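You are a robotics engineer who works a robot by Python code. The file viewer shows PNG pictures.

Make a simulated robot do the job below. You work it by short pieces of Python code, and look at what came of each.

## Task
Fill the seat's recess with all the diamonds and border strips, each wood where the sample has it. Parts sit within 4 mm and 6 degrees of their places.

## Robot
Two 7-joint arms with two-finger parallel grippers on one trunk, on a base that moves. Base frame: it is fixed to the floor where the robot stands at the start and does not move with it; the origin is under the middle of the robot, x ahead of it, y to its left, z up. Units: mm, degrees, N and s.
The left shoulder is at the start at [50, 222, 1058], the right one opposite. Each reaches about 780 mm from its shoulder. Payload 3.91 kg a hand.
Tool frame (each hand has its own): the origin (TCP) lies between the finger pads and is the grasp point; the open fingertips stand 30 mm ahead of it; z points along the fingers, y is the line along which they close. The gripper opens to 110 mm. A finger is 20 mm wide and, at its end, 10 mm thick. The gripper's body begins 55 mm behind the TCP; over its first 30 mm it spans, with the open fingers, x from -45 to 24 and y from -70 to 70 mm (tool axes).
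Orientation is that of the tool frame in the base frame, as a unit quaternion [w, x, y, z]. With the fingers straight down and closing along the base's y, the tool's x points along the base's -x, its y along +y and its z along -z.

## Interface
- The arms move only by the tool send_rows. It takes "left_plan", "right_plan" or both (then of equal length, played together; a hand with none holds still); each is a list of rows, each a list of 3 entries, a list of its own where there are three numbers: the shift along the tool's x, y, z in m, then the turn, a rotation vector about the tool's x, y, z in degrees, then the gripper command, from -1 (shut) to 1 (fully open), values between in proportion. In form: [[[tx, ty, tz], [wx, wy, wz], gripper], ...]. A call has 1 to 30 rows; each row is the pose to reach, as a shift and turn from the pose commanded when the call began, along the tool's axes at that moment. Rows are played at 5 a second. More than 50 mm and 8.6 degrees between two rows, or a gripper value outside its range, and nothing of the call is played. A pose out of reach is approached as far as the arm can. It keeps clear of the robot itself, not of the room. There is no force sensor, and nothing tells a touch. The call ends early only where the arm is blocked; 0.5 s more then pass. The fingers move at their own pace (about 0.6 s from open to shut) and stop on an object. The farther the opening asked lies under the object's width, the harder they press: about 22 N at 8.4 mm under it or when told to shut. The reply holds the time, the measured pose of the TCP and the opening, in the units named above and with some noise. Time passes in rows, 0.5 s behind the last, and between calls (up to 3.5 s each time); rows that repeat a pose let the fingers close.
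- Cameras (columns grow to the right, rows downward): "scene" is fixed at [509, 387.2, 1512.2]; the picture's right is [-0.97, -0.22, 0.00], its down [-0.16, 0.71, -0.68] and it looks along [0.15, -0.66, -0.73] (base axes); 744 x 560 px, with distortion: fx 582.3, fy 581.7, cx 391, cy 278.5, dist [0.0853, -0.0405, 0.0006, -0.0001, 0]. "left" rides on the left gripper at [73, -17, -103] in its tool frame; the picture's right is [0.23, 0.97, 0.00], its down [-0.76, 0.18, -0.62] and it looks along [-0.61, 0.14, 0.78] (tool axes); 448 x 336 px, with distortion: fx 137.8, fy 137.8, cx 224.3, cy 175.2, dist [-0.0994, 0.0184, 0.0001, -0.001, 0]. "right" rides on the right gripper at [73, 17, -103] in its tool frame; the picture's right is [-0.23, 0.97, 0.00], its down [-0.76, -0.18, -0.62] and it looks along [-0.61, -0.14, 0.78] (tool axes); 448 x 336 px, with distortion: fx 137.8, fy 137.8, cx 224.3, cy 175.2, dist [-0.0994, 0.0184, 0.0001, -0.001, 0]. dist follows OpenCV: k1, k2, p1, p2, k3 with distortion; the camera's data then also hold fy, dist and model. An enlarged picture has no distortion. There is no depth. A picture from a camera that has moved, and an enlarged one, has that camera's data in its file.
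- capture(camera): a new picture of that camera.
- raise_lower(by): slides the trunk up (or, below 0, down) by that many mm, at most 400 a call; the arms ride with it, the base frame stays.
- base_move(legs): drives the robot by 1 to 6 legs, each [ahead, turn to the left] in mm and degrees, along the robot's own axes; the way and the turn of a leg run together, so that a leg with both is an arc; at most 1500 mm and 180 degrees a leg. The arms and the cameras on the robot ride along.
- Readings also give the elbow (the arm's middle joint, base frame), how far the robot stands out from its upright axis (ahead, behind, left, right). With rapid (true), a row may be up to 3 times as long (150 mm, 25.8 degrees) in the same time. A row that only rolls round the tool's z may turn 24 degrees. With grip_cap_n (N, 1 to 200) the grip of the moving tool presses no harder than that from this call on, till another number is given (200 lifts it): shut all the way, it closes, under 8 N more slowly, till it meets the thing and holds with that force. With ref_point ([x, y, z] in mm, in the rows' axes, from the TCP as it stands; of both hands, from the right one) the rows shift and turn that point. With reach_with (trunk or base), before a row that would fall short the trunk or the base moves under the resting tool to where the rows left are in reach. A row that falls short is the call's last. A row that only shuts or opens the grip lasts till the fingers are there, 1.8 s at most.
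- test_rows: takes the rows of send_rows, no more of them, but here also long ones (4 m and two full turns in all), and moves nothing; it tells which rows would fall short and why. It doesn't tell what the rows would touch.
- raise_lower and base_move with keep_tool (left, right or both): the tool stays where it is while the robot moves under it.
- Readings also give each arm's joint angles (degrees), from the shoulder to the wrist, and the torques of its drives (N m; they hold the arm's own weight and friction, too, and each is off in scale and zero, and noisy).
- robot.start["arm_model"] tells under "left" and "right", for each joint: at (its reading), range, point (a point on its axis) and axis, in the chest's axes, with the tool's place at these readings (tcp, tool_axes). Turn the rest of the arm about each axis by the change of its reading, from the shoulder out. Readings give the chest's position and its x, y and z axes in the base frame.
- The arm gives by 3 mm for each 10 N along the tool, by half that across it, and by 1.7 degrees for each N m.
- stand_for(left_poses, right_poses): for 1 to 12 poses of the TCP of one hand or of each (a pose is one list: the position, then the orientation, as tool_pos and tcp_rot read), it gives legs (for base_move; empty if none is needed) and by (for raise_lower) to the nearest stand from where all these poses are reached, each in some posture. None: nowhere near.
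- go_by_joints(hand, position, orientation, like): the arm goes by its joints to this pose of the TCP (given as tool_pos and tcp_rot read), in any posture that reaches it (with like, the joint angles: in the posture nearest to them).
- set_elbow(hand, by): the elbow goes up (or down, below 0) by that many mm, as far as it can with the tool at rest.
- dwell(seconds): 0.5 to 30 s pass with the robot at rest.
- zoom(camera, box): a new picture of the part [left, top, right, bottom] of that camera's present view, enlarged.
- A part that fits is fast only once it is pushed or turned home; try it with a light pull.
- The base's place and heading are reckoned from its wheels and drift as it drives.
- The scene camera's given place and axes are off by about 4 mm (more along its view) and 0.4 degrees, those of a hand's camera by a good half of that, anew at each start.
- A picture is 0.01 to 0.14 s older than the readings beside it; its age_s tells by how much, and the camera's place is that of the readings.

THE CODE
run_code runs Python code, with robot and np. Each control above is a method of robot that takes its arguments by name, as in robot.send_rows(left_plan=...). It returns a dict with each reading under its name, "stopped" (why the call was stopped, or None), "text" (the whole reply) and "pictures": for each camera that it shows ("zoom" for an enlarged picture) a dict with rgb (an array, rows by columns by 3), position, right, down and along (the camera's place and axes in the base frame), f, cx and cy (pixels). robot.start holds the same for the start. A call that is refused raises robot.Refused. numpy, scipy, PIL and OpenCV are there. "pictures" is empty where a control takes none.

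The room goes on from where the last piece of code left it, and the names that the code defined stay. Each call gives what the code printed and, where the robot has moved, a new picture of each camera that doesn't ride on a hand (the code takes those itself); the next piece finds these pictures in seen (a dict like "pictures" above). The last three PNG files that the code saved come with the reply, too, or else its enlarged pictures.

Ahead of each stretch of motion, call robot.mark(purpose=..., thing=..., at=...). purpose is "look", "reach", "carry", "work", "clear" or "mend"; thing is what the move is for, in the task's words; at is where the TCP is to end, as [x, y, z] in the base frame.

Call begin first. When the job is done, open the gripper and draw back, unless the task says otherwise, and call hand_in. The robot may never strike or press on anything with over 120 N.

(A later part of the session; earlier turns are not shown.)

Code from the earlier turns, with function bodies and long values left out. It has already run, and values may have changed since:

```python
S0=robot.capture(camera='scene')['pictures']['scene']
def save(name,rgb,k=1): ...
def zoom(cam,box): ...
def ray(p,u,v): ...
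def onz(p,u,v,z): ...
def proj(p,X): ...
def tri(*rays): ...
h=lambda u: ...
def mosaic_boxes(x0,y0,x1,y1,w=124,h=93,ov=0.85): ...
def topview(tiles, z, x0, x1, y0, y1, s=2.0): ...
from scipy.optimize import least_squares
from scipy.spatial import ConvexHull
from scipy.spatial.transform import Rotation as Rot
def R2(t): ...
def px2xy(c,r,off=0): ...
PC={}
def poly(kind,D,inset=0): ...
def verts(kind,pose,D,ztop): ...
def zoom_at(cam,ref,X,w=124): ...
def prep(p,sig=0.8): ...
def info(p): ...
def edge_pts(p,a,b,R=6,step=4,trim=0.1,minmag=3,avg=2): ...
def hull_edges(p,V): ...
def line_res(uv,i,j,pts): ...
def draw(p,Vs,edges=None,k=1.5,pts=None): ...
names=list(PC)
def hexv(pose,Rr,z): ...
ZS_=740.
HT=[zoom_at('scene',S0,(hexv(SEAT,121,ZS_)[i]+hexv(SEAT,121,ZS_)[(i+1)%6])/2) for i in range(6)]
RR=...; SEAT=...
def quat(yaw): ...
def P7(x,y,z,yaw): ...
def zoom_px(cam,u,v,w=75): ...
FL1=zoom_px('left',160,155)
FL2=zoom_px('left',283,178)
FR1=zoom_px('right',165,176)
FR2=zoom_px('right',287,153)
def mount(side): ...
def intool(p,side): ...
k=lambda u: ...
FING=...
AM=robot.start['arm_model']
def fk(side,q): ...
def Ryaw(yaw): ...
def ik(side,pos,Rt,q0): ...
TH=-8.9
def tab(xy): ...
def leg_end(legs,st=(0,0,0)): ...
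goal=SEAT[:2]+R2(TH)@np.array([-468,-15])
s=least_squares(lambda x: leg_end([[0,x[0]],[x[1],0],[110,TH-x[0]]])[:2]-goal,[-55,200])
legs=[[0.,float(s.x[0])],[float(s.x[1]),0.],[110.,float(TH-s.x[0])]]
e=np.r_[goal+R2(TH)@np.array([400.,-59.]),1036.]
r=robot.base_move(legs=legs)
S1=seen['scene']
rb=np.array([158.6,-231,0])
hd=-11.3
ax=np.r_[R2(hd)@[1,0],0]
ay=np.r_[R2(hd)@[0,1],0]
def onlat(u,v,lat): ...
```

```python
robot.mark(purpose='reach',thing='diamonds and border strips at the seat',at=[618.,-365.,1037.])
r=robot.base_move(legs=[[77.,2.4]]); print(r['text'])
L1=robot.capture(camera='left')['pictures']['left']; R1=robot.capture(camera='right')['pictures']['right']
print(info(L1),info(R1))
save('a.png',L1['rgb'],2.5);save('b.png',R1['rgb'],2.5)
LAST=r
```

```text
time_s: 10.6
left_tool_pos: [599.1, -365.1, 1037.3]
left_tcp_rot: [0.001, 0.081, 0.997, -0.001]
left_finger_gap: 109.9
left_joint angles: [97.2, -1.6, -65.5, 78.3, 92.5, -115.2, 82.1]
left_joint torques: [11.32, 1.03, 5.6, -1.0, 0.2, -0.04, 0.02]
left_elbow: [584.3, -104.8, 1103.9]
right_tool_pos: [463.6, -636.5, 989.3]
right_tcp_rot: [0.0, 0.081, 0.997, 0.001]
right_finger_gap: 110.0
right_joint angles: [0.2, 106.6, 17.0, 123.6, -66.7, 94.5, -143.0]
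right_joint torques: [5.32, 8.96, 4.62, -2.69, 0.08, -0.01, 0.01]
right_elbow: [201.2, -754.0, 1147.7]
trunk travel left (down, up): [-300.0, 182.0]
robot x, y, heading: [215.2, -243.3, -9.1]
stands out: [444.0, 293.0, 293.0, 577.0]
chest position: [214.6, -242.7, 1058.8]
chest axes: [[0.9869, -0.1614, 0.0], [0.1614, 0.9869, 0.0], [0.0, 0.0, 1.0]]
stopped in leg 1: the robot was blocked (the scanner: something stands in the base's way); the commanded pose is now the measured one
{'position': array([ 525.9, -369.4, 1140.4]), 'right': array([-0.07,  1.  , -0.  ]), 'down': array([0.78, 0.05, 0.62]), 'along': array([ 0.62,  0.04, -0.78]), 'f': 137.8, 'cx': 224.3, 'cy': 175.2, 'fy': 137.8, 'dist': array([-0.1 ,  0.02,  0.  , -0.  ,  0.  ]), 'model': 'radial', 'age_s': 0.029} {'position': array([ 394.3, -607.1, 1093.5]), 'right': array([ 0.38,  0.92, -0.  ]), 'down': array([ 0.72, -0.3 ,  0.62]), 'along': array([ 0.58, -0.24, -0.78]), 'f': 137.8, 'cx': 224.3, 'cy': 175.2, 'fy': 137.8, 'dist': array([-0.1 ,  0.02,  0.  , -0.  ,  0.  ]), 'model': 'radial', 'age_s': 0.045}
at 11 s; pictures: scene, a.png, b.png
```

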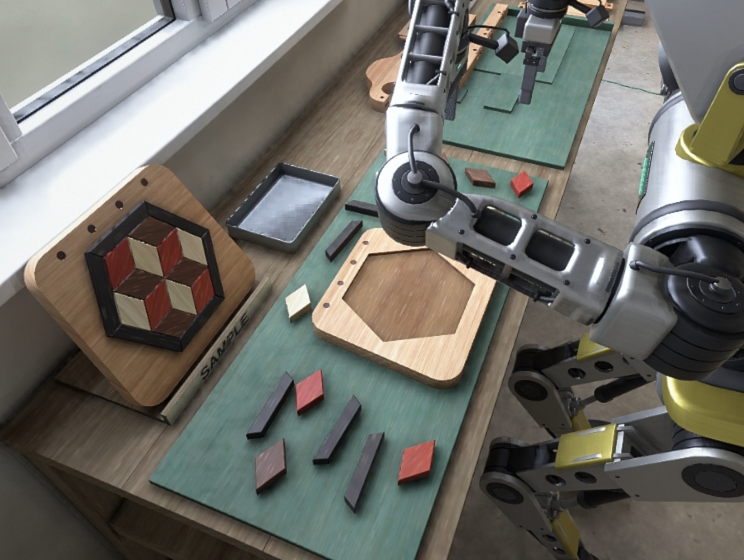

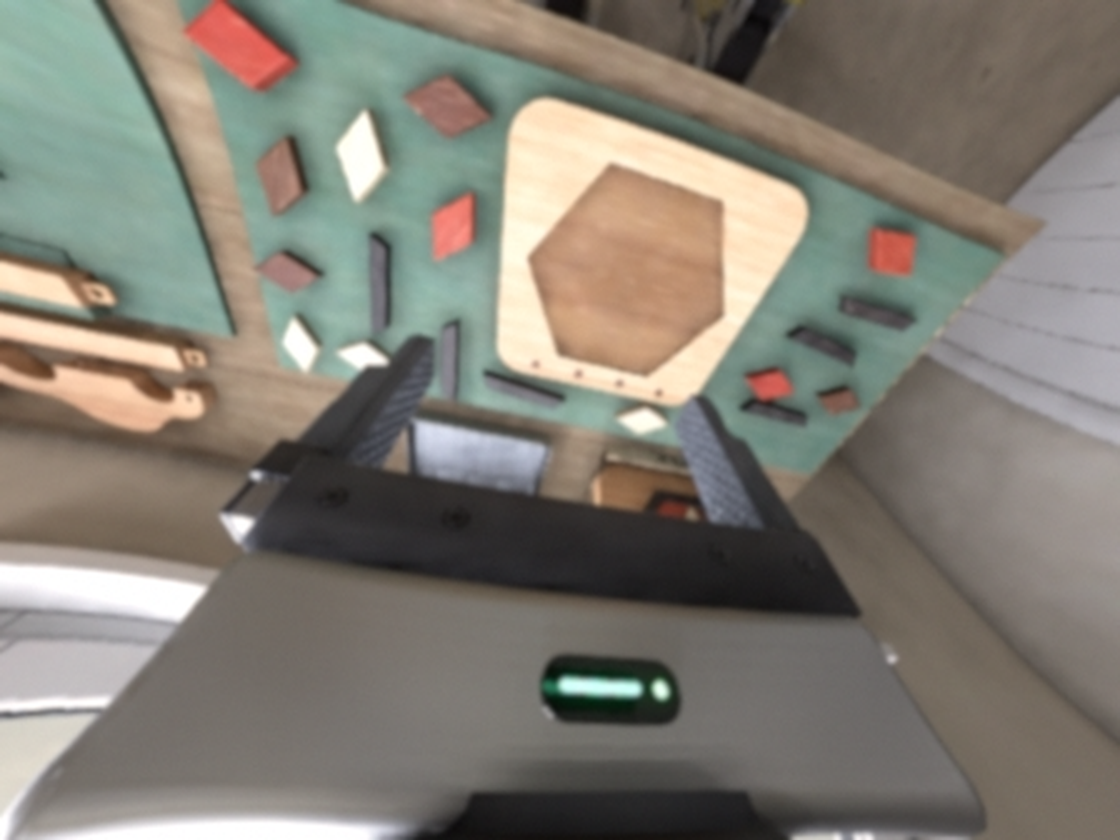

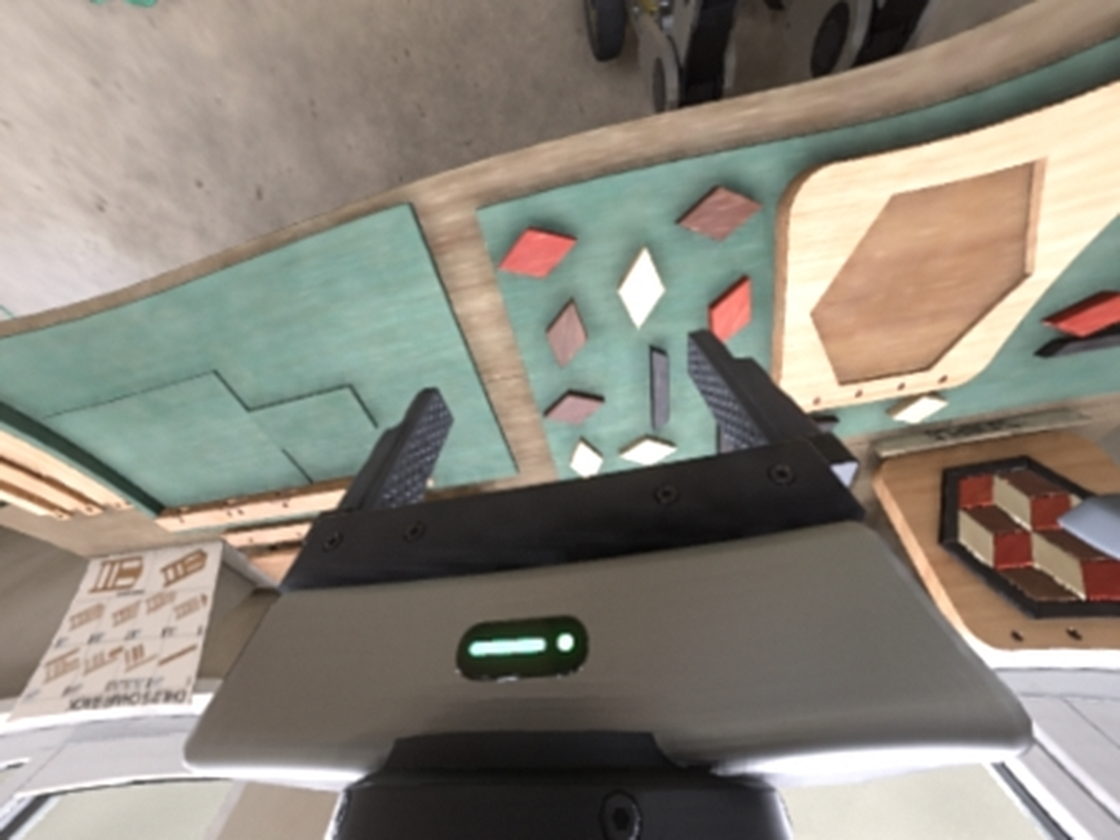

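```python
D=dict(a=47.7,w=19.45,m=107.75,t=15.8,c=1.2); ZT=730.7
Vs=[verts(p['kind'],p['pose'],D,ZT) for p in PC.values()]+[hexv(SEAT,RR,ZS_)]
ZA=zoom('left',[170,30,330,170]); ZB=zoom('right',[190,65,320,195]); ZC=zoom('left',[70,0,210,165])
def inview(p,V):
    uv=proj(p,V); H,W=p['rgb'].shape[:2]
    return (((V-p['position'])@p['along']).min()>20) and (uv[:,0].max()>0) and (uv[:,0].min()<W) and (uv[:,1].max()>0) and (uv[:,1].min()<H)
for nm,p in (('a',ZA),('b',ZB),('c',ZC)): save(nm+'.png',draw(p,[V for V in Vs if inview(p,V)],k=2.5))
```

```text
at 11 s; pictures: a.png, b.png, c.png
```

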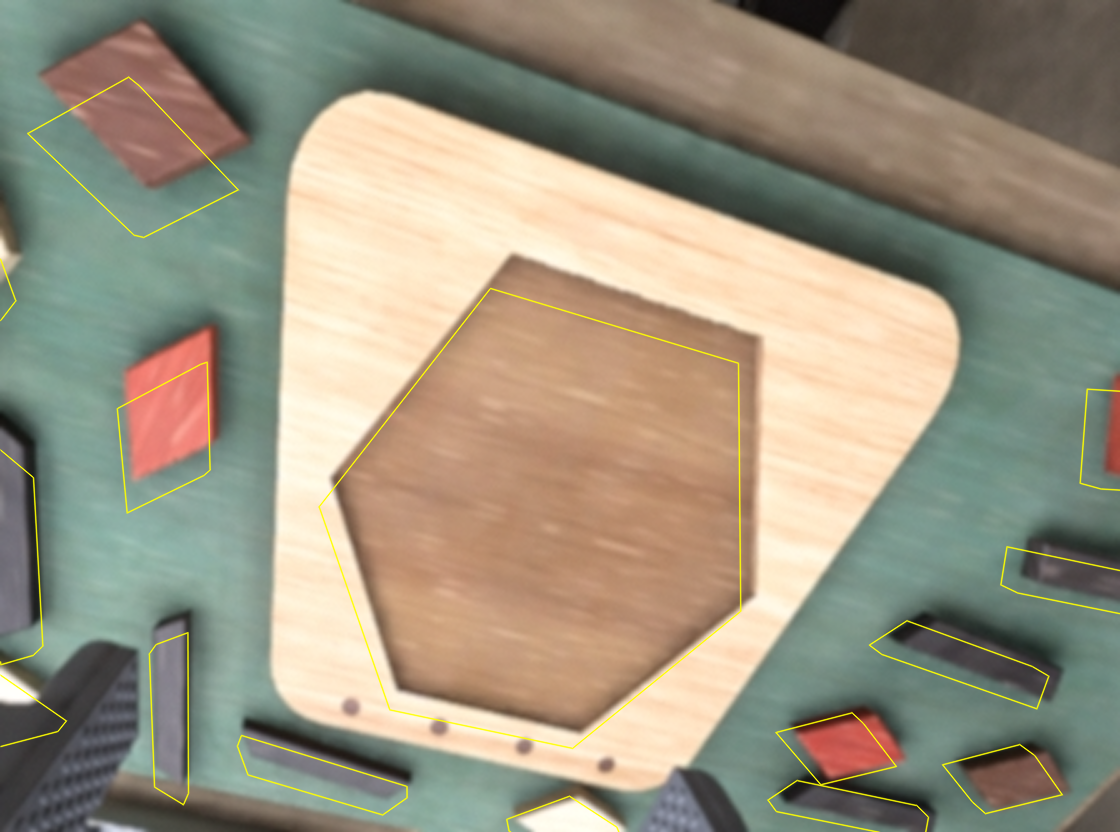

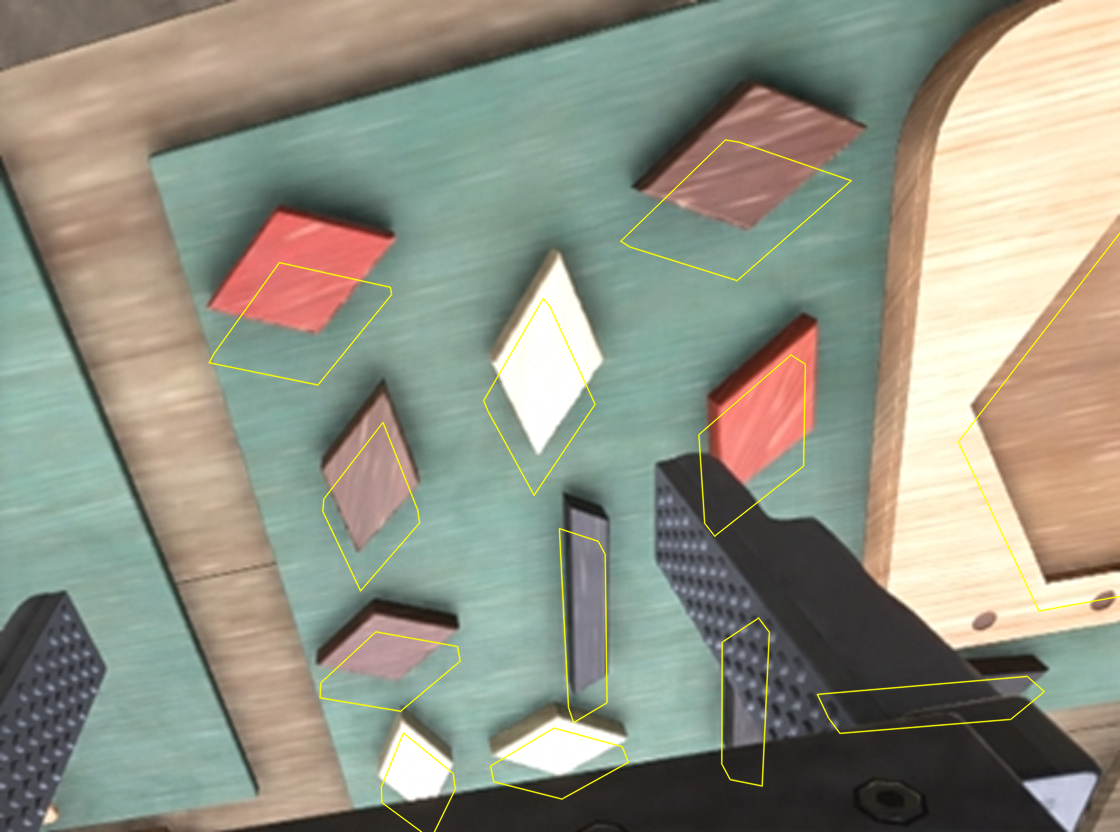

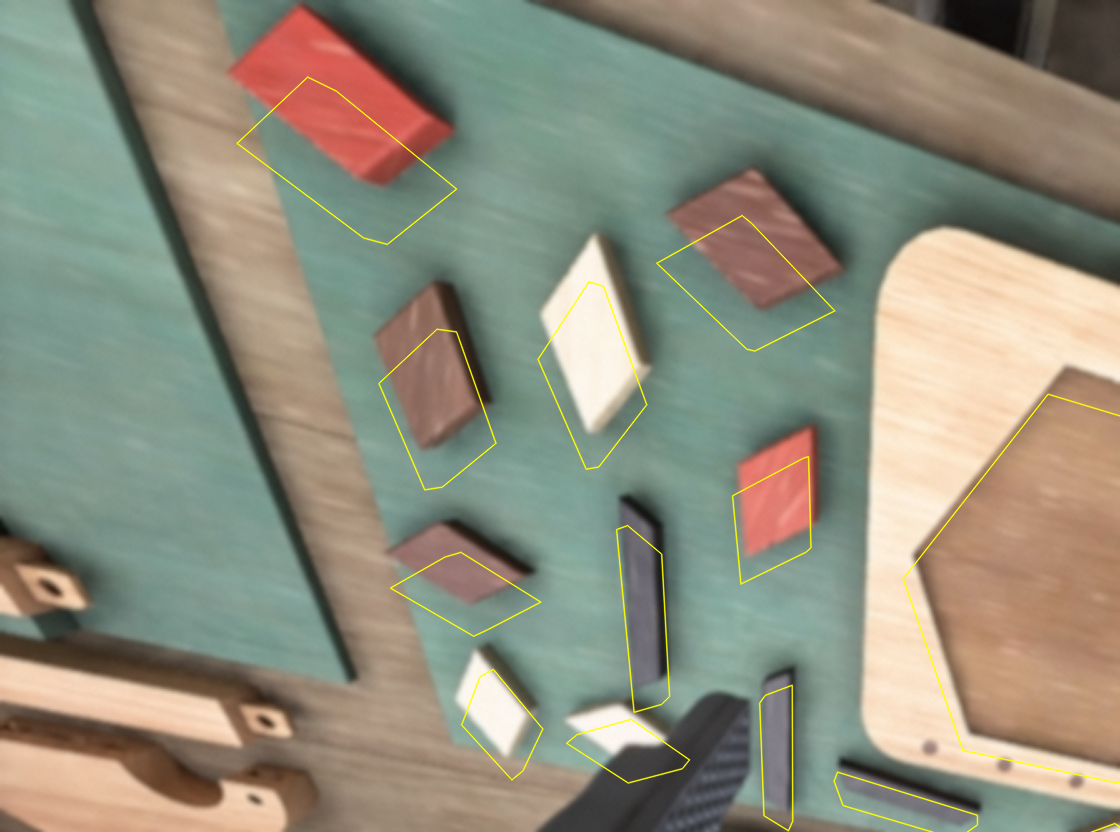

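```python
from scipy.sparse import lil_matrix
np.set_printoptions(precision=2,suppress=True,linewidth=170)
G=dict(a=47.7,w=19.45,m=107.75,t=15.8,c=1.2,ZT=730.7,R=120.3,ZS=740.,dep=8.)
CAM={'scene':np.zeros(6),'left':np.zeros(6),'right':np.zeros(6)}
STN={}   # station -> dict(side,Rt,pt,n)
OBJ={}   # object instance -> dict(kind,pose,where)  where: 'mat','seat', or ('hand',station)
OBS=[]
C0=np.array([632.,-288.,735.])
def rv(v): return Rot.from_rotvec(np.radians(v)).as_matrix()
def station(side,p,key):
    if key not in STN:
        pos,M=mount(side); Rc=np.stack([p['right'],p['down'],p['along']],1); U,_,Vt=np.linalg.svd(Rc); Rc=U@Vt
        Rt=Rc@M.T; STN[key]=dict(side=side,Rt=Rt,pt=p['position']-Rt@pos,n=np.zeros(6))
    return key
_Rs=np.stack([S0['right'],S0['down'],S0['along']],1); U,_,Vt=np.linalg.svd(_Rs); _Rs=U@Vt
MOUNT={s:mount(s) for s in ('left','right')}
def toolpose(key):
    s=STN[key]; return s['pt']+s['n'][:3], rv(s['n'][3:])@s['Rt']
def campose(key):
    if key=='scene':
        c=CAM['scene']; Q=rv(c[3:]); return C0+Q@(S0['position']-C0)+c[:3], Q@_Rs
    side=STN[key]['side']; pt,Rt=toolpose(key); pos,M=MOUNT[side]; c=CAM[side]
    return pt+Rt@(pos+c[:3]), Rt@rv(c[3:])@M
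def cal(p,key):
    prep(p); o,Rc=campose(key); q=dict(p); q.update(position=o,right=Rc[:,0],down=Rc[:,1],along=Rc[:,2]); return q
def overts(name):
    o=OBJ[name]
    if o['kind']=='h': return np.vstack([hexv(o['pose'],G['R'],G['ZS']),hexv(o['pose'],G['R'],G['ZS']-G['dep'])])
    w=o['where']
    if w=='mat': return verts(o['kind'],o['pose'],G,G['ZT'])
    if w=='seat': return verts(o['kind'],o['pose'],G,G['ZS']-G['dep']+G['t']+G.get('cb',0))
    # held: pose = x,y,angle,ztop,tiltx,tilty in the tool's frame turned upright (x, -y, -z)
    q=o['pose']; V=verts(o['kind'],np.array([0,0,q[2]]),G,0)@rv([q[4],q[5],0]).T+[q[0],q[1],q[3]]
    pt,Rt=toolpose(w[1]); return (V*[1,-1,-1])@Rt.T+pt
def fitline(q):
    if len(q)<4: return None
    keep=np.ones(len(q),bool); c=q.mean(0); t=np.linalg.svd(q-c)[2][0]
    # robust start: best pair
    s=(q-c)@t; d=(q-c)@np.array([-t[1],t[0]]); best=None; rng=np.random.default_rng(0)
    for _ in range(40):
        i,j=rng.choice(len(q),2,replace=False)
        if abs(s[i]-s[j])<0.25*np.ptp(s): continue
        e=np.abs(d-(d[i]+(d[j]-d[i])*(s-s[i])/(s[j]-s[i]))); sc=np.minimum(e,0.6).sum()
        if best is None or sc<best[0]: best=(sc,e<0.6)
    if best is None: return None
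    keep=best[1]
    if keep.sum()<max(4,0.5*len(q)): return None
    qq=q[keep]; c=qq.mean(0); t=np.linalg.svd(qq-c)[2][0]; s=(qq-c)@t
    return np.array([c-t*s.std(),c+t*s.std()]),int(keep.sum())
def hand_mask(key,gap):
    # polygons (3D, world) of the fingers and body of that hand, to skip hidden edges
    pt,Rt=toolpose(key); out=[]
    for sg in (-1,1):
        B=[(x,sg*(gap/2+y),z) for x in (-11.5,11.5) for y,z in ((-1,31),(11,31),(-1,5),(12,5))]
        B2=[(x,sg*(gap/2+y),z) for x in (-12.5,12.5) for y,z in ((-1,10),(19,10),(-1,-55),(30,-55))]
        out+=[np.array(B)@Rt.T+pt,np.array(B2)@Rt.T+pt]
    return out
def hidden(pc,key,X,occl):
    # X: 3D points; True where a convex occluder lies between the camera and X
    h=np.zeros(len(X),bool); o=pc['position']
    for V in occl:
        eq=ConvexHull(V).equations; a=eq[:,:3]@o+eq[:,3]; b=(X-o)@eq[:,:3].T
        with np.errstate(divide='ignore',invalid='ignore'): t=-a/b
        tin=np.where(b<0,t,-np.inf).max(1); tout=np.where(b>0,t,np.inf).min(1)
        h|=(tin<tout-1e-4)&(tin<1-1e-4)&(tout>0)
    if key!='scene':
        pt,Rt=toolpose(key); d=(X-o)@Rt; h|=(-d[:,0]/np.maximum(d[:,2],1e-6))>0.97
    return h
def observe(p,key,name,R=4,occl=(),edges=None,sig=1.0,minmag=3):
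    pc=cal(p,key); V=overts(name)
    if ((V-pc['position'])@pc['along']).min()<20: return []
    uv=proj(pc,V); out=[]
    if edges is None: edges=[(i,(i+1)%6) for i in range(6)] if OBJ[name]['kind']=='h' else hull_edges(pc,V)
    for i,j in edges:
        L=np.linalg.norm(uv[j]-uv[i])
        if L<14 or L>4000: continue
        q=edge_pts(pc,uv[i],uv[j],R,step=max(2.,L/40),trim=min(0.25,5/L+0.03),minmag=minmag)
        if len(q)<4: continue
        s=np.clip((q-uv[i])@(uv[j]-uv[i])/L**2,0,1); zi,zj=(V[[i,j]]-pc['position'])@pc['along']; s=s/zj/(s/zj+(1-s)/zi)
        q=q[~hidden(pc,key,V[i]+s[:,None]*(V[j]-V[i]),occl)]
        f=fitline(q)
        if f is None or np.linalg.norm(f[0][1]-f[0][0])<6: continue
        a,b=f[0]; t=(b-a)/np.linalg.norm(b-a); t0=(uv[j]-uv[i])/L
        if abs(t[0]*t0[1]-t[1]*t0[0])>0.12: continue
        out.append(dict(key=key,obj=name,i=i,j=j,ray=np.c_[(f[0]-[p['cx'],p['cy']])/p['f'],np.ones(2)],wt=p['f']/sig*min(1,np.sqrt(f[1]/12)),px=f[0],pic=p))
    return out
FOBS=[]
for side in FING:
    for p,u,v,x,y in FING[side]: FOBS.append((side,np.array([(k(u)-p['cx'])/p['f'],(k(v)-p['cy'])/p['f']]),np.array([np.sign(x)*9.65,y,30.])))
def obs_res(obs):
    cams={q:campose(q) for q in {o['key'] for o in obs}}; vs={n:overts(n) for n in {o['obj'] for o in obs}}
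    A=np.array([vs[o['obj']][o['i']] for o in obs]);B=np.array([vs[o['obj']][o['j']] for o in obs])
    O=np.array([cams[o['key']][0] for o in obs]);Rc=np.array([cams[o['key']][1] for o in obs])
    n=np.einsum('ni,nij->nj',np.cross(A-O,B-O),Rc); n/=np.linalg.norm(n[:,:2],axis=1)[:,None]
    return np.einsum('nkj,nj->nk',np.array([o['ray'] for o in obs]),n)*np.array([o['wt'] for o in obs])[:,None]
SN=np.array([0.4,0.4,0.4,0.08,0.08,0.08])
def bundle(obs,cams=(),stns=(),objs=(),globs=(),extra=None,fs=0.7):
    items=[(CAM,c) for c in cams]+[(STN[s],'n') for s in stns]+[(OBJ[o],'pose') for o in objs]
    x0=np.concatenate([d[q] for d,q in items]+[np.array([G[g] for g in globs])]); sz=[len(d[q]) for d,q in items]
    def put(x):
        i=0
        for (d,q),n in zip(items,sz): d[q]=x[i:i+n].copy(); i+=n
        for g in globs: G[g]=float(x[i]); i+=1
    def f(x):
        put(x); r=obs_res(obs).ravel(); r=np.sign(r)*fs*np.sqrt(np.log1p((r/fs)**2))/0.5; pr=[r]
        for c in cams:
            if c=='scene': pr.append(CAM[c]/[40,40,6,0.4,0.4,3])
            else:
                pr.append(CAM[c]/[2.5,2.5,2.5,0.25,0.25,0.25]); pos,M=MOUNT[c]; Rc=rv(CAM[c][3:])@M
                for s,uv,X in FOBS:
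                    if s==c: Y=(X-pos-CAM[c][:3])@Rc; pr.append((Y[:2]/Y[2]-uv)*760/0.8)
        for s in stns: pr.append(STN[s]['n']/SN)
        pr.append((x-x0)*1e-3)
        if extra: pr.append(extra())
        return np.concatenate(pr)
    s=least_squares(f,x0,method='lm',diff_step=None,x_scale=1.0,max_nfev=40*len(x0),xtol=1e-6,ftol=1e-6); put(s.x)
    cov=np.linalg.pinv(s.jac.T@s.jac); return s,np.sqrt(np.diag(cov))
kL=station('left',L1,'L1');kR=station('right',R1,'R1')
# first guess of the drift
A_=np.array([onz(ZA,(u+.5)/2.5-.5,(v+.5)/2.5-.5,740)[:2] for u,v in [(513,254),(761,337),(755,597),(582,731),(397,689),(331,481)]])
print(A_, A_.mean(0)-SEAT[:2])
B_=hexv(SEAT,RR,740)[:,:2]; print(B_)
for n,(u,v) in (('redD',(302,272)),('creamD',(548,355)),('brownD',(750,160))): print(n,onz(ZB,(u+.5)/2.5-.5,(v+.5)/2.5-.5,730)[:2]-PC[n]['pose'][:2])
```

```text
[[ 507.94 -323.23]
 [ 528.63 -205.66]
 [ 642.98 -164.16]
 [ 732.18 -241.68]
 [ 711.86 -360.23]
 [ 601.17 -400.9 ]] [-11.4    5.73]
[[ 744.52 -245.29]
 [ 651.05 -169.56]
 [ 538.72 -212.64]
 [ 519.87 -331.46]
 [ 613.35 -407.19]
 [ 725.67 -364.11]]
redD [-18.78  10.76]
creamD [-20.46   8.27]
brownD [-16.39   5.95]
at 11 s; pictures: none, as the robot has not moved
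```

```python
CAM['scene']=np.array([-12.,6.,0,0,0,-0.9])
def mv(pose): return np.r_[R2(-0.9)@(pose[:2]-C0[:2])+C0[:2]+[-12,6],pose[2]-0.9]
for n,p in PC.items(): OBJ[n]=dict(kind=p['kind'],pose=mv(p['pose']),where='mat')
OBJ['hex']=dict(kind='h',pose=mv(SEAT),where='seat')
# fingers alone first
for side in ('left','right'):
    pos,M=MOUNT[side]
    def f(c):
        Rc=rv(c[3:])@M; r=[c/[2.5,2.5,2.5,.25,.25,.25]]
        for s,uv,X in FOBS:
            if s==side: Y=(X-pos-c[:3])@Rc; r.append((Y[:2]/Y[2]-uv)*760/0.8)
        return np.concatenate(r)
    s=least_squares(f,np.zeros(6)); CAM[side]=s.x; print(side,s.x,s.fun)
VIEWS=[]  # (picture,key,[objects],gap)
for n in names: VIEWS.append((PC[n]['S'],'scene',[n],None))
for p in HT: VIEWS.append((p,'scene',['hex'],None))
def zoom_obj(side,ref,key,X,w=75):
    pc=cal(ref,key); u,v=proj(pc,X)[0]; h_=w*0.75
    if not(0<u<448 and 0<v<336): return None
    u=np.clip(u,w/2,448-w/2); v=np.clip(v,h_/2,336-h_/2)
    return zoom(side,[u-w/2,v-h_/2,u+w/2,v+h_/2])
for n in names:
    z=zoom_obj('left',L1,kL,np.r_[OBJ[n]['pose'][:2],725])
    if z is not None: VIEWS.append((z,kL,[n],110))
for n in ['redD','brownD','creamD','brownC','redC','brownB','s6','creamC','creamB','creamA']:
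    z=zoom_obj('right',R1,kR,np.r_[OBJ[n]['pose'][:2],725])
    if z is not None: VIEWS.append((z,kR,[n],110))
V=overts('hex')
for i in range(6):
    for side,ref,key in (('left',L1,kL),('right',R1,kR)):
        z=zoom_obj(side,ref,key,(V[i]+V[(i+1)%6])/2)
        if z is not None: VIEWS.append((z,key,['hex'],110))
def collect(views,R):
    obs=[]
    for p,key,objs,gap in views:
        oc=hand_mask(key,gap) if gap else []
        for n in objs: obs+=observe(p,key,n,R=R if key!='scene' else 3,occl=oc)
    return obs
import time
for R in (12,6,3):
    t0=time.time(); OBS=collect(VIEWS,R)
    s,sd=bundle(OBS,cams=('scene','left','right'),stns=(kL,kR),objs=names+['hex'],globs=('a','w','m','t','ZT','R','ZS'),fs=2 if R>6 else 0.7)
    print(R,len(OBS),'rms',np.sqrt(np.mean(obs_res(OBS)**2)).round(2),np.median(np.abs(obs_res(OBS))).round(2),round(time.time()-t0,1))
    print(CAM,{q:round(v,2) for q,v in G.items()},STN[kL]['n'],STN[kR]['n'],sd[-7:])
save('a.png',draw(cal(ZA,kL),[overts(n)[:6] if n=='hex' else overts(n) for n in OBJ if inview(ZA,overts(n))],k=2.5))
save('b.png',draw(cal(ZB,kR),[overts(n)[:6] if n=='hex' else overts(n) for n in OBJ if inview(ZB,overts(n))],k=2.5))
```

```text
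left [-1.38 -1.31  4.47  0.16  0.01 -0.2 ] [-0.55 -0.52  1.79  0.62  0.05 -0.78  0.2   0.38 -0.25 -0.17 -0.66 -0.1   0.7  -0.21]
right [-0.98  0.06 -0.74  0.16 -0.02 -0.09] [-0.39  0.02 -0.3   0.64 -0.08 -0.36  0.37 -0.28 -0.4   0.7   0.52  0.43 -0.55 -0.79]
12 264 rms 2.47 0.28 7.4
{'scene': array([-10.18,   1.5 ,  -3.67,   0.1 ,   0.08,  -0.91]), 'left': array([-0.89, -1.26,  4.68,  0.17, -0.19, -0.19]), 'right': array([-0.78,  0.35, -0.5 ,  0.22, -0.14,  0.02])} {'a': 47.39, 'w': 19.33, 'm': 107.46, 't': 15.93, 'c': 1.2, 'ZT': 729.14, 'R': 119.91, 'ZS': 738.05, 'dep': 8.0} [-0.27  0.16  0.06 -0.   -0.02  0.  ] [ 0.28 -0.17 -0.04  0.02 -0.02 -0.07] [0.11 0.07 0.25 0.08 0.94 0.27 0.92]
6 271 rms 1.22 0.19 5.4
{'scene': array([-10.48,   2.12,  -2.84,   0.14,   0.12,  -0.93]), 'left': array([-0.91, -1.31,  4.6 ,  0.15, -0.17, -0.19]), 'right': array([-0.74,  0.2 , -0.42,  0.17, -0.16, -0.01])} {'a': 47.57, 'w': 19.41, 'm': 107.55, 't': 15.83, 'c': 1.2, 'ZT': 729.43, 'R': 119.94, 'ZS': 738.28, 'dep': 8.0} [-0.3   0.13  0.34  0.01 -0.02 -0.01] [ 0.31 -0.13 -0.33  0.02 -0.03 -0.06] [0.12 0.08 0.26 0.09 0.95 0.27 0.93]
3 277 rms 0.62 0.18 5.0
{'scene': array([-10.51,   2.19,  -2.74,   0.15,   0.11,  -0.93]), 'left': array([-0.89, -1.3 ,  4.6 ,  0.15, -0.17, -0.18]), 'right': array([-0.77,  0.17, -0.44,  0.16, -0.15, -0.02])} {'a': 47.59, 'w': 19.45, 'm': 107.55, 't': 15.82, 'c': 1.2, 'ZT': 729.46, 'R': 119.94, 'ZS': 738.35, 'dep': 8.0} [-0.33  0.14  0.34  0.01 -0.02 -0.01] [ 0.34 -0.14 -0.33  0.03 -0.03 -0.06] [0.11 0.08 0.25 0.08 0.94 0.27 0.93]
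at 11 s; pictures: a.png, b.png
```

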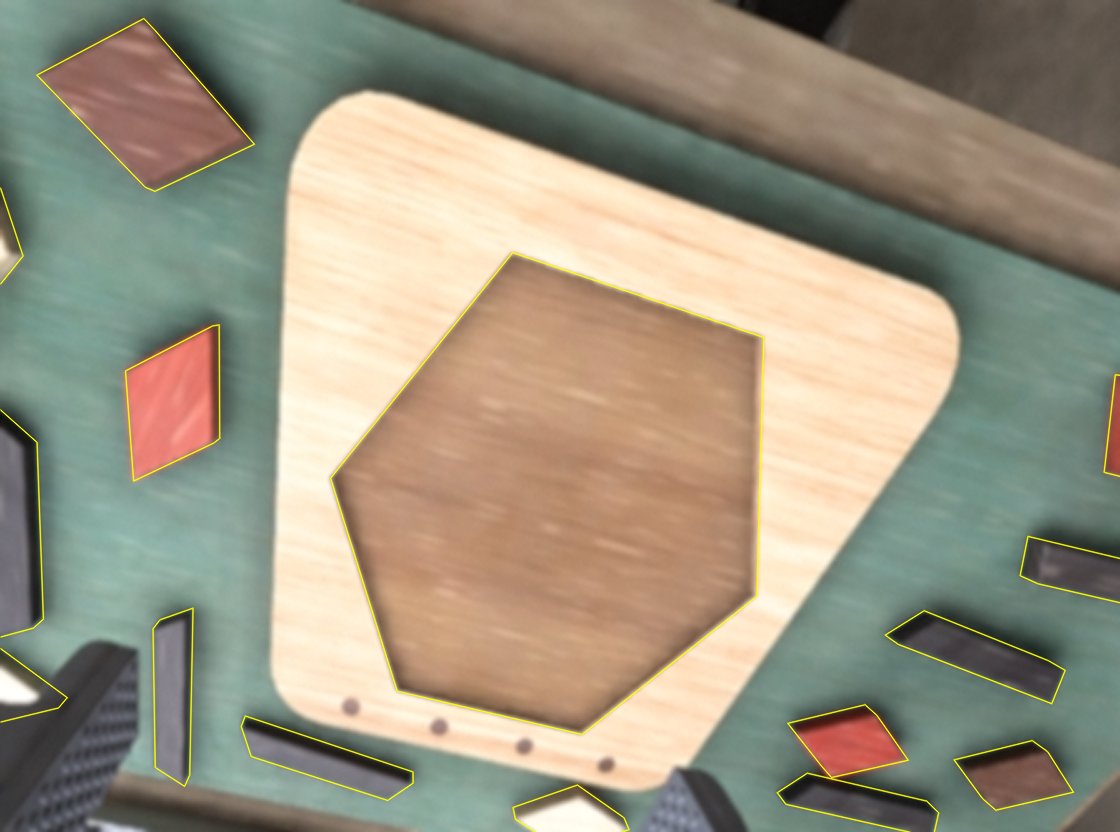

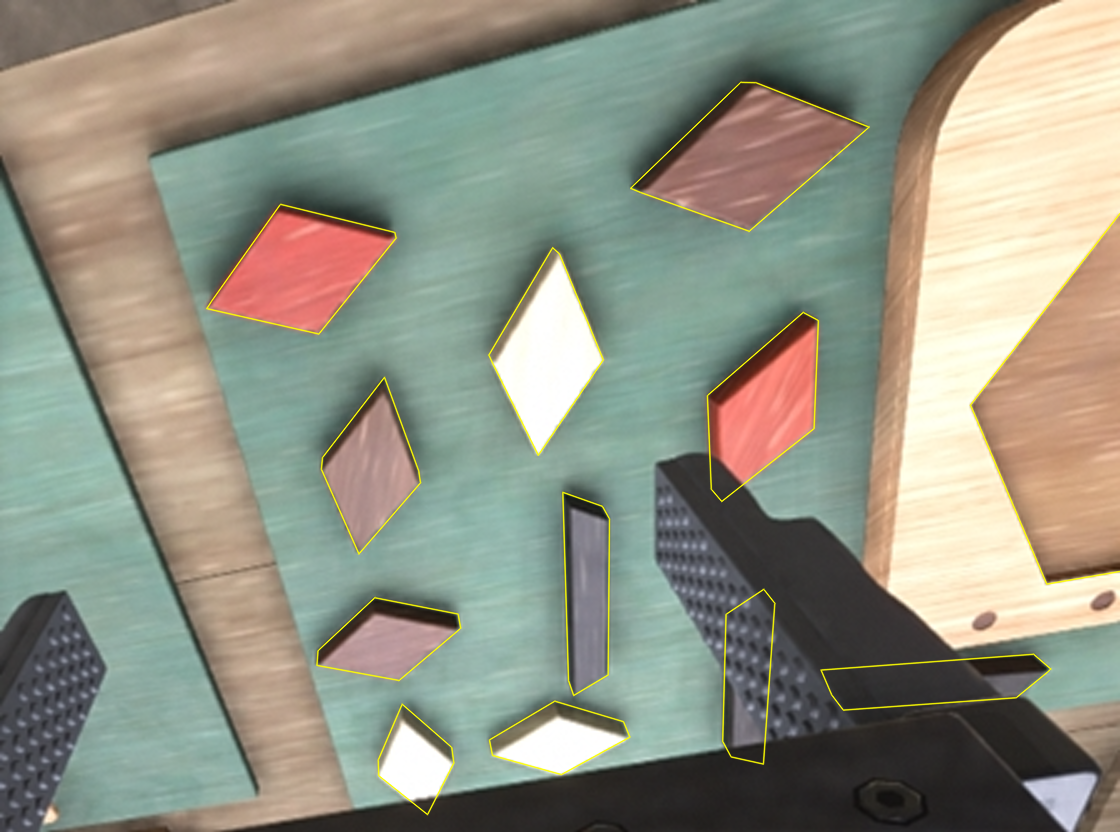

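```python
ob=[]
for i in (3,4,5):
    for p in (HT[i],):
        for R in (4,):
            o=observe(p,'scene','hex',R=5,edges=[(6+i,6+(i+1)%6)],minmag=1.5); ob+=o
s,sd=bundle(ob,globs=('dep',)); print(G['dep'],obs_res(ob))
zs=zoom('scene',[490,150,600,232]); zr=zoom('right',[170,65,245,121])
save('a.png',zs['rgb'],1.5); save('b.png',zr['rgb'],2.5)
save('c.png',draw(cal(HT[4],'scene'),[overts('hex')],edges=[(i,(i+1)%6) for i in range(6)]+[(6+i,6+(i+1)%6) for i in (3,4,5)],k=1.5))
for n in OBJ: print(n,OBJ[n]['pose'])
```

```text
7.8122435256023985 [[-1.14 -1.22]
 [ 0.06  0.06]
 [ 0.64  0.61]]
brownA [752.89  63.27 -97.54]
redA [735.57 -61.85 -99.45]
redB [ 552.16   15.94 -119.84]
creamA [ 810.47 -231.16  -92.12]
creamB [ 736.67 -614.92 -101.99]
creamC [ 721.25 -702.57  170.81]
brownB [ 629.14 -686.13  -94.98]
redC [ 577.57 -482.48  145.23]
creamD [ 516.68 -568.19  159.8 ]
brownC [ 535.05 -658.25  149.52]
brownD [ 475.27 -479.38  -98.11]
redD [ 444.72 -653.84  -94.33]
s1 [782.96 -27.36  -9.74]
s2 [672.05  -7.9  -14.56]
s3 [623.3   41.35 172.84]
s4 [ 776.47 -406.42  163.08]
s5 [ 738.44 -504.11   82.5 ]
s6 [ 645.01 -577.26 -101.65]
hex [ 621.47 -285.26   -9.93]
at 11 s; pictures: a.png, b.png, c.png
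```

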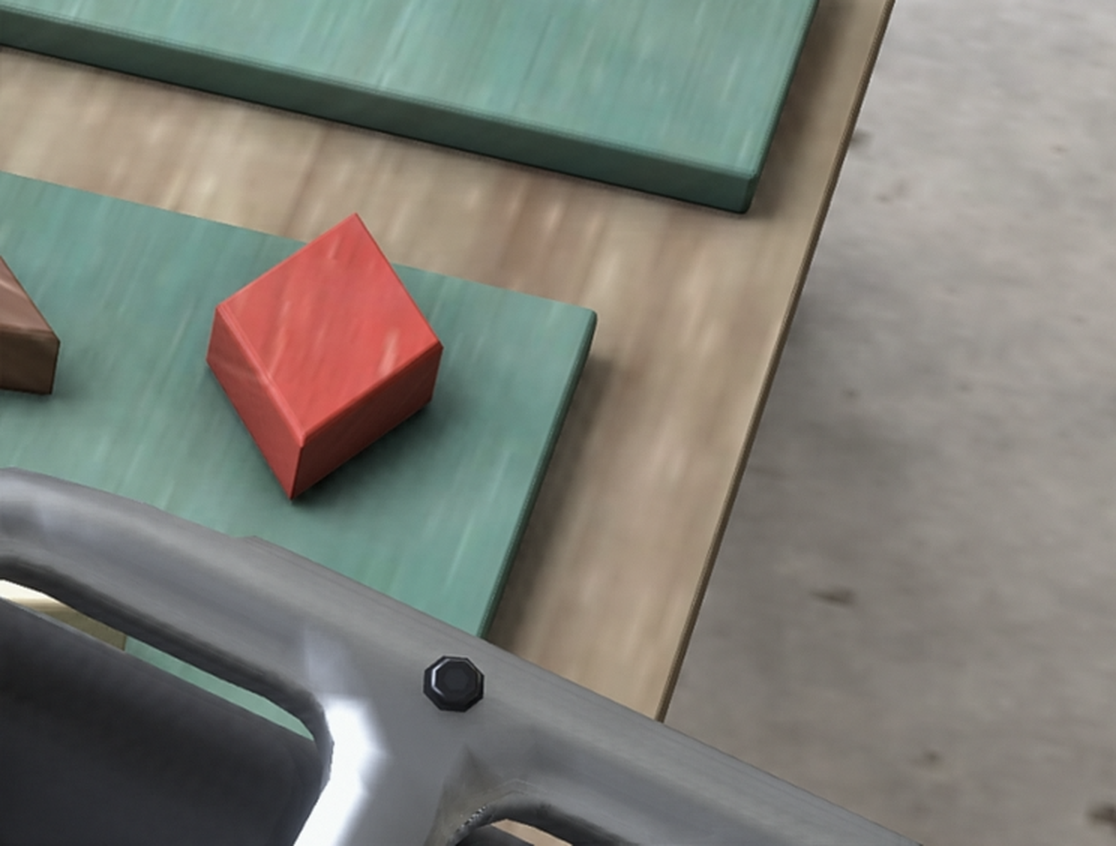

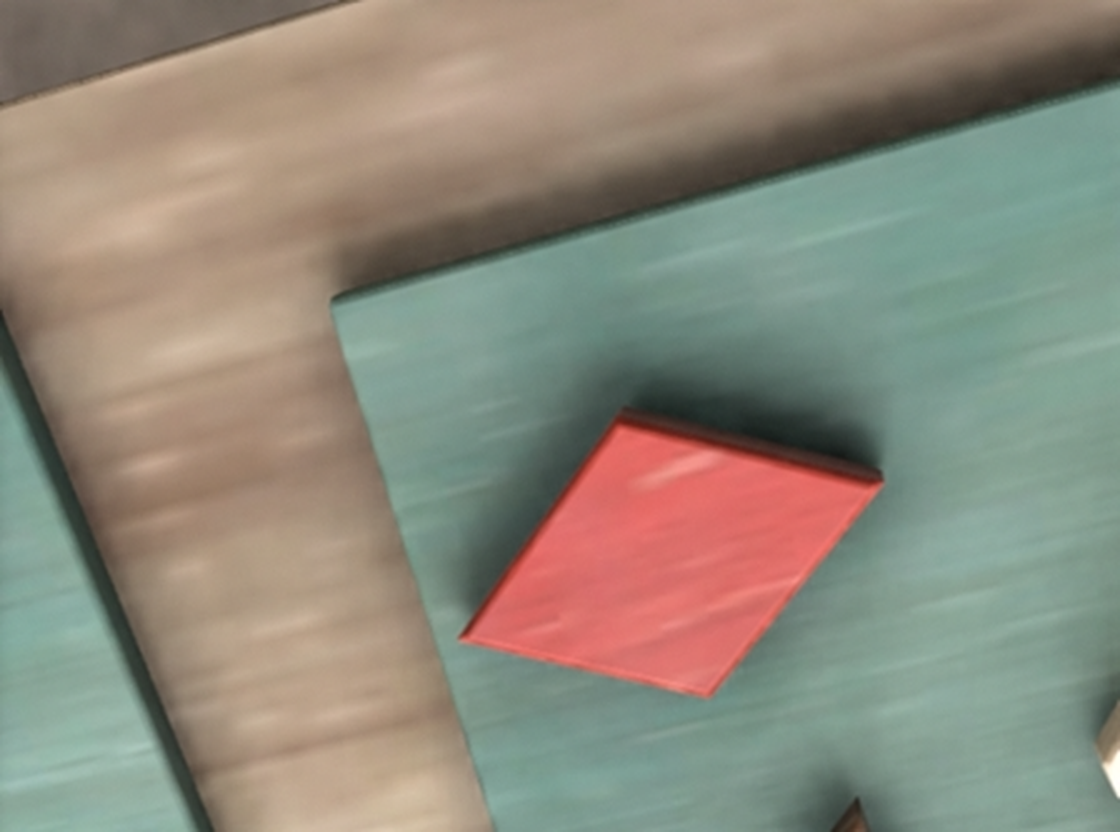

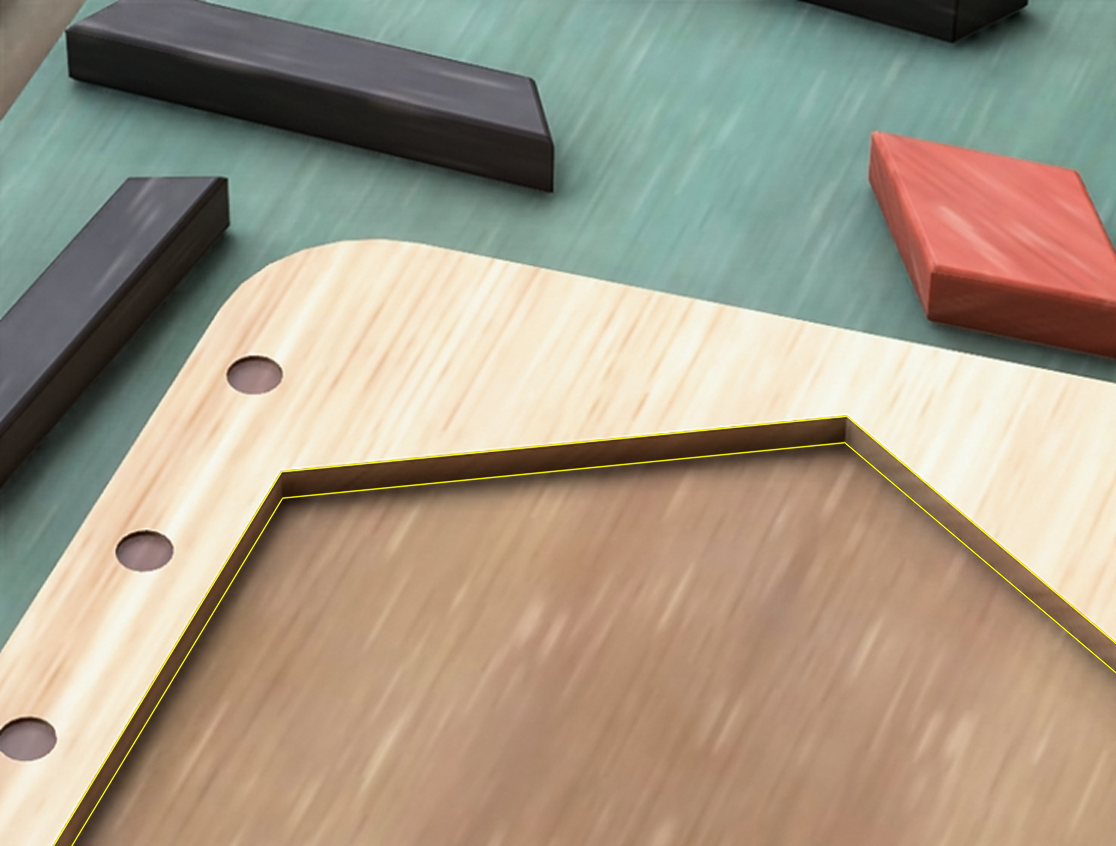

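```python
G['dep']=8.0
print('mat corner',tri(ray(cal(zs,'scene'),(591+.5)/1.5-.5,(311+.5)/1.5-.5),ray(cal(zr,kR),(332+.5)/2.5-.5,(303+.5)/2.5-.5)))
print('red tip check',tri(ray(cal(zs,'scene'),(356+.5)/1.5-.5,(213+.5)/1.5-.5),ray(cal(zr,kR),(458+.5)/2.5-.5,(638+.5)/2.5-.5)))
zl=zoom('left',[55,0,130,56]); save('a.png',zl['rgb'],2.5)
zl2=zoom('right',[385,100,448,160]); save('b.png',zl2['rgb'],2.5)
zq=zoom('scene',[310,330,400,400]); save('c.png',zq['rgb'],1.5)
```

```text
mat corner (array([ 388.09, -692.91,  711.56]), [0.38, 0.38])
red tip check (array([ 441.26, -694.77,  727.77]), [0.06, 0.06])
at 11 s; pictures: a.png, b.png, c.png
```

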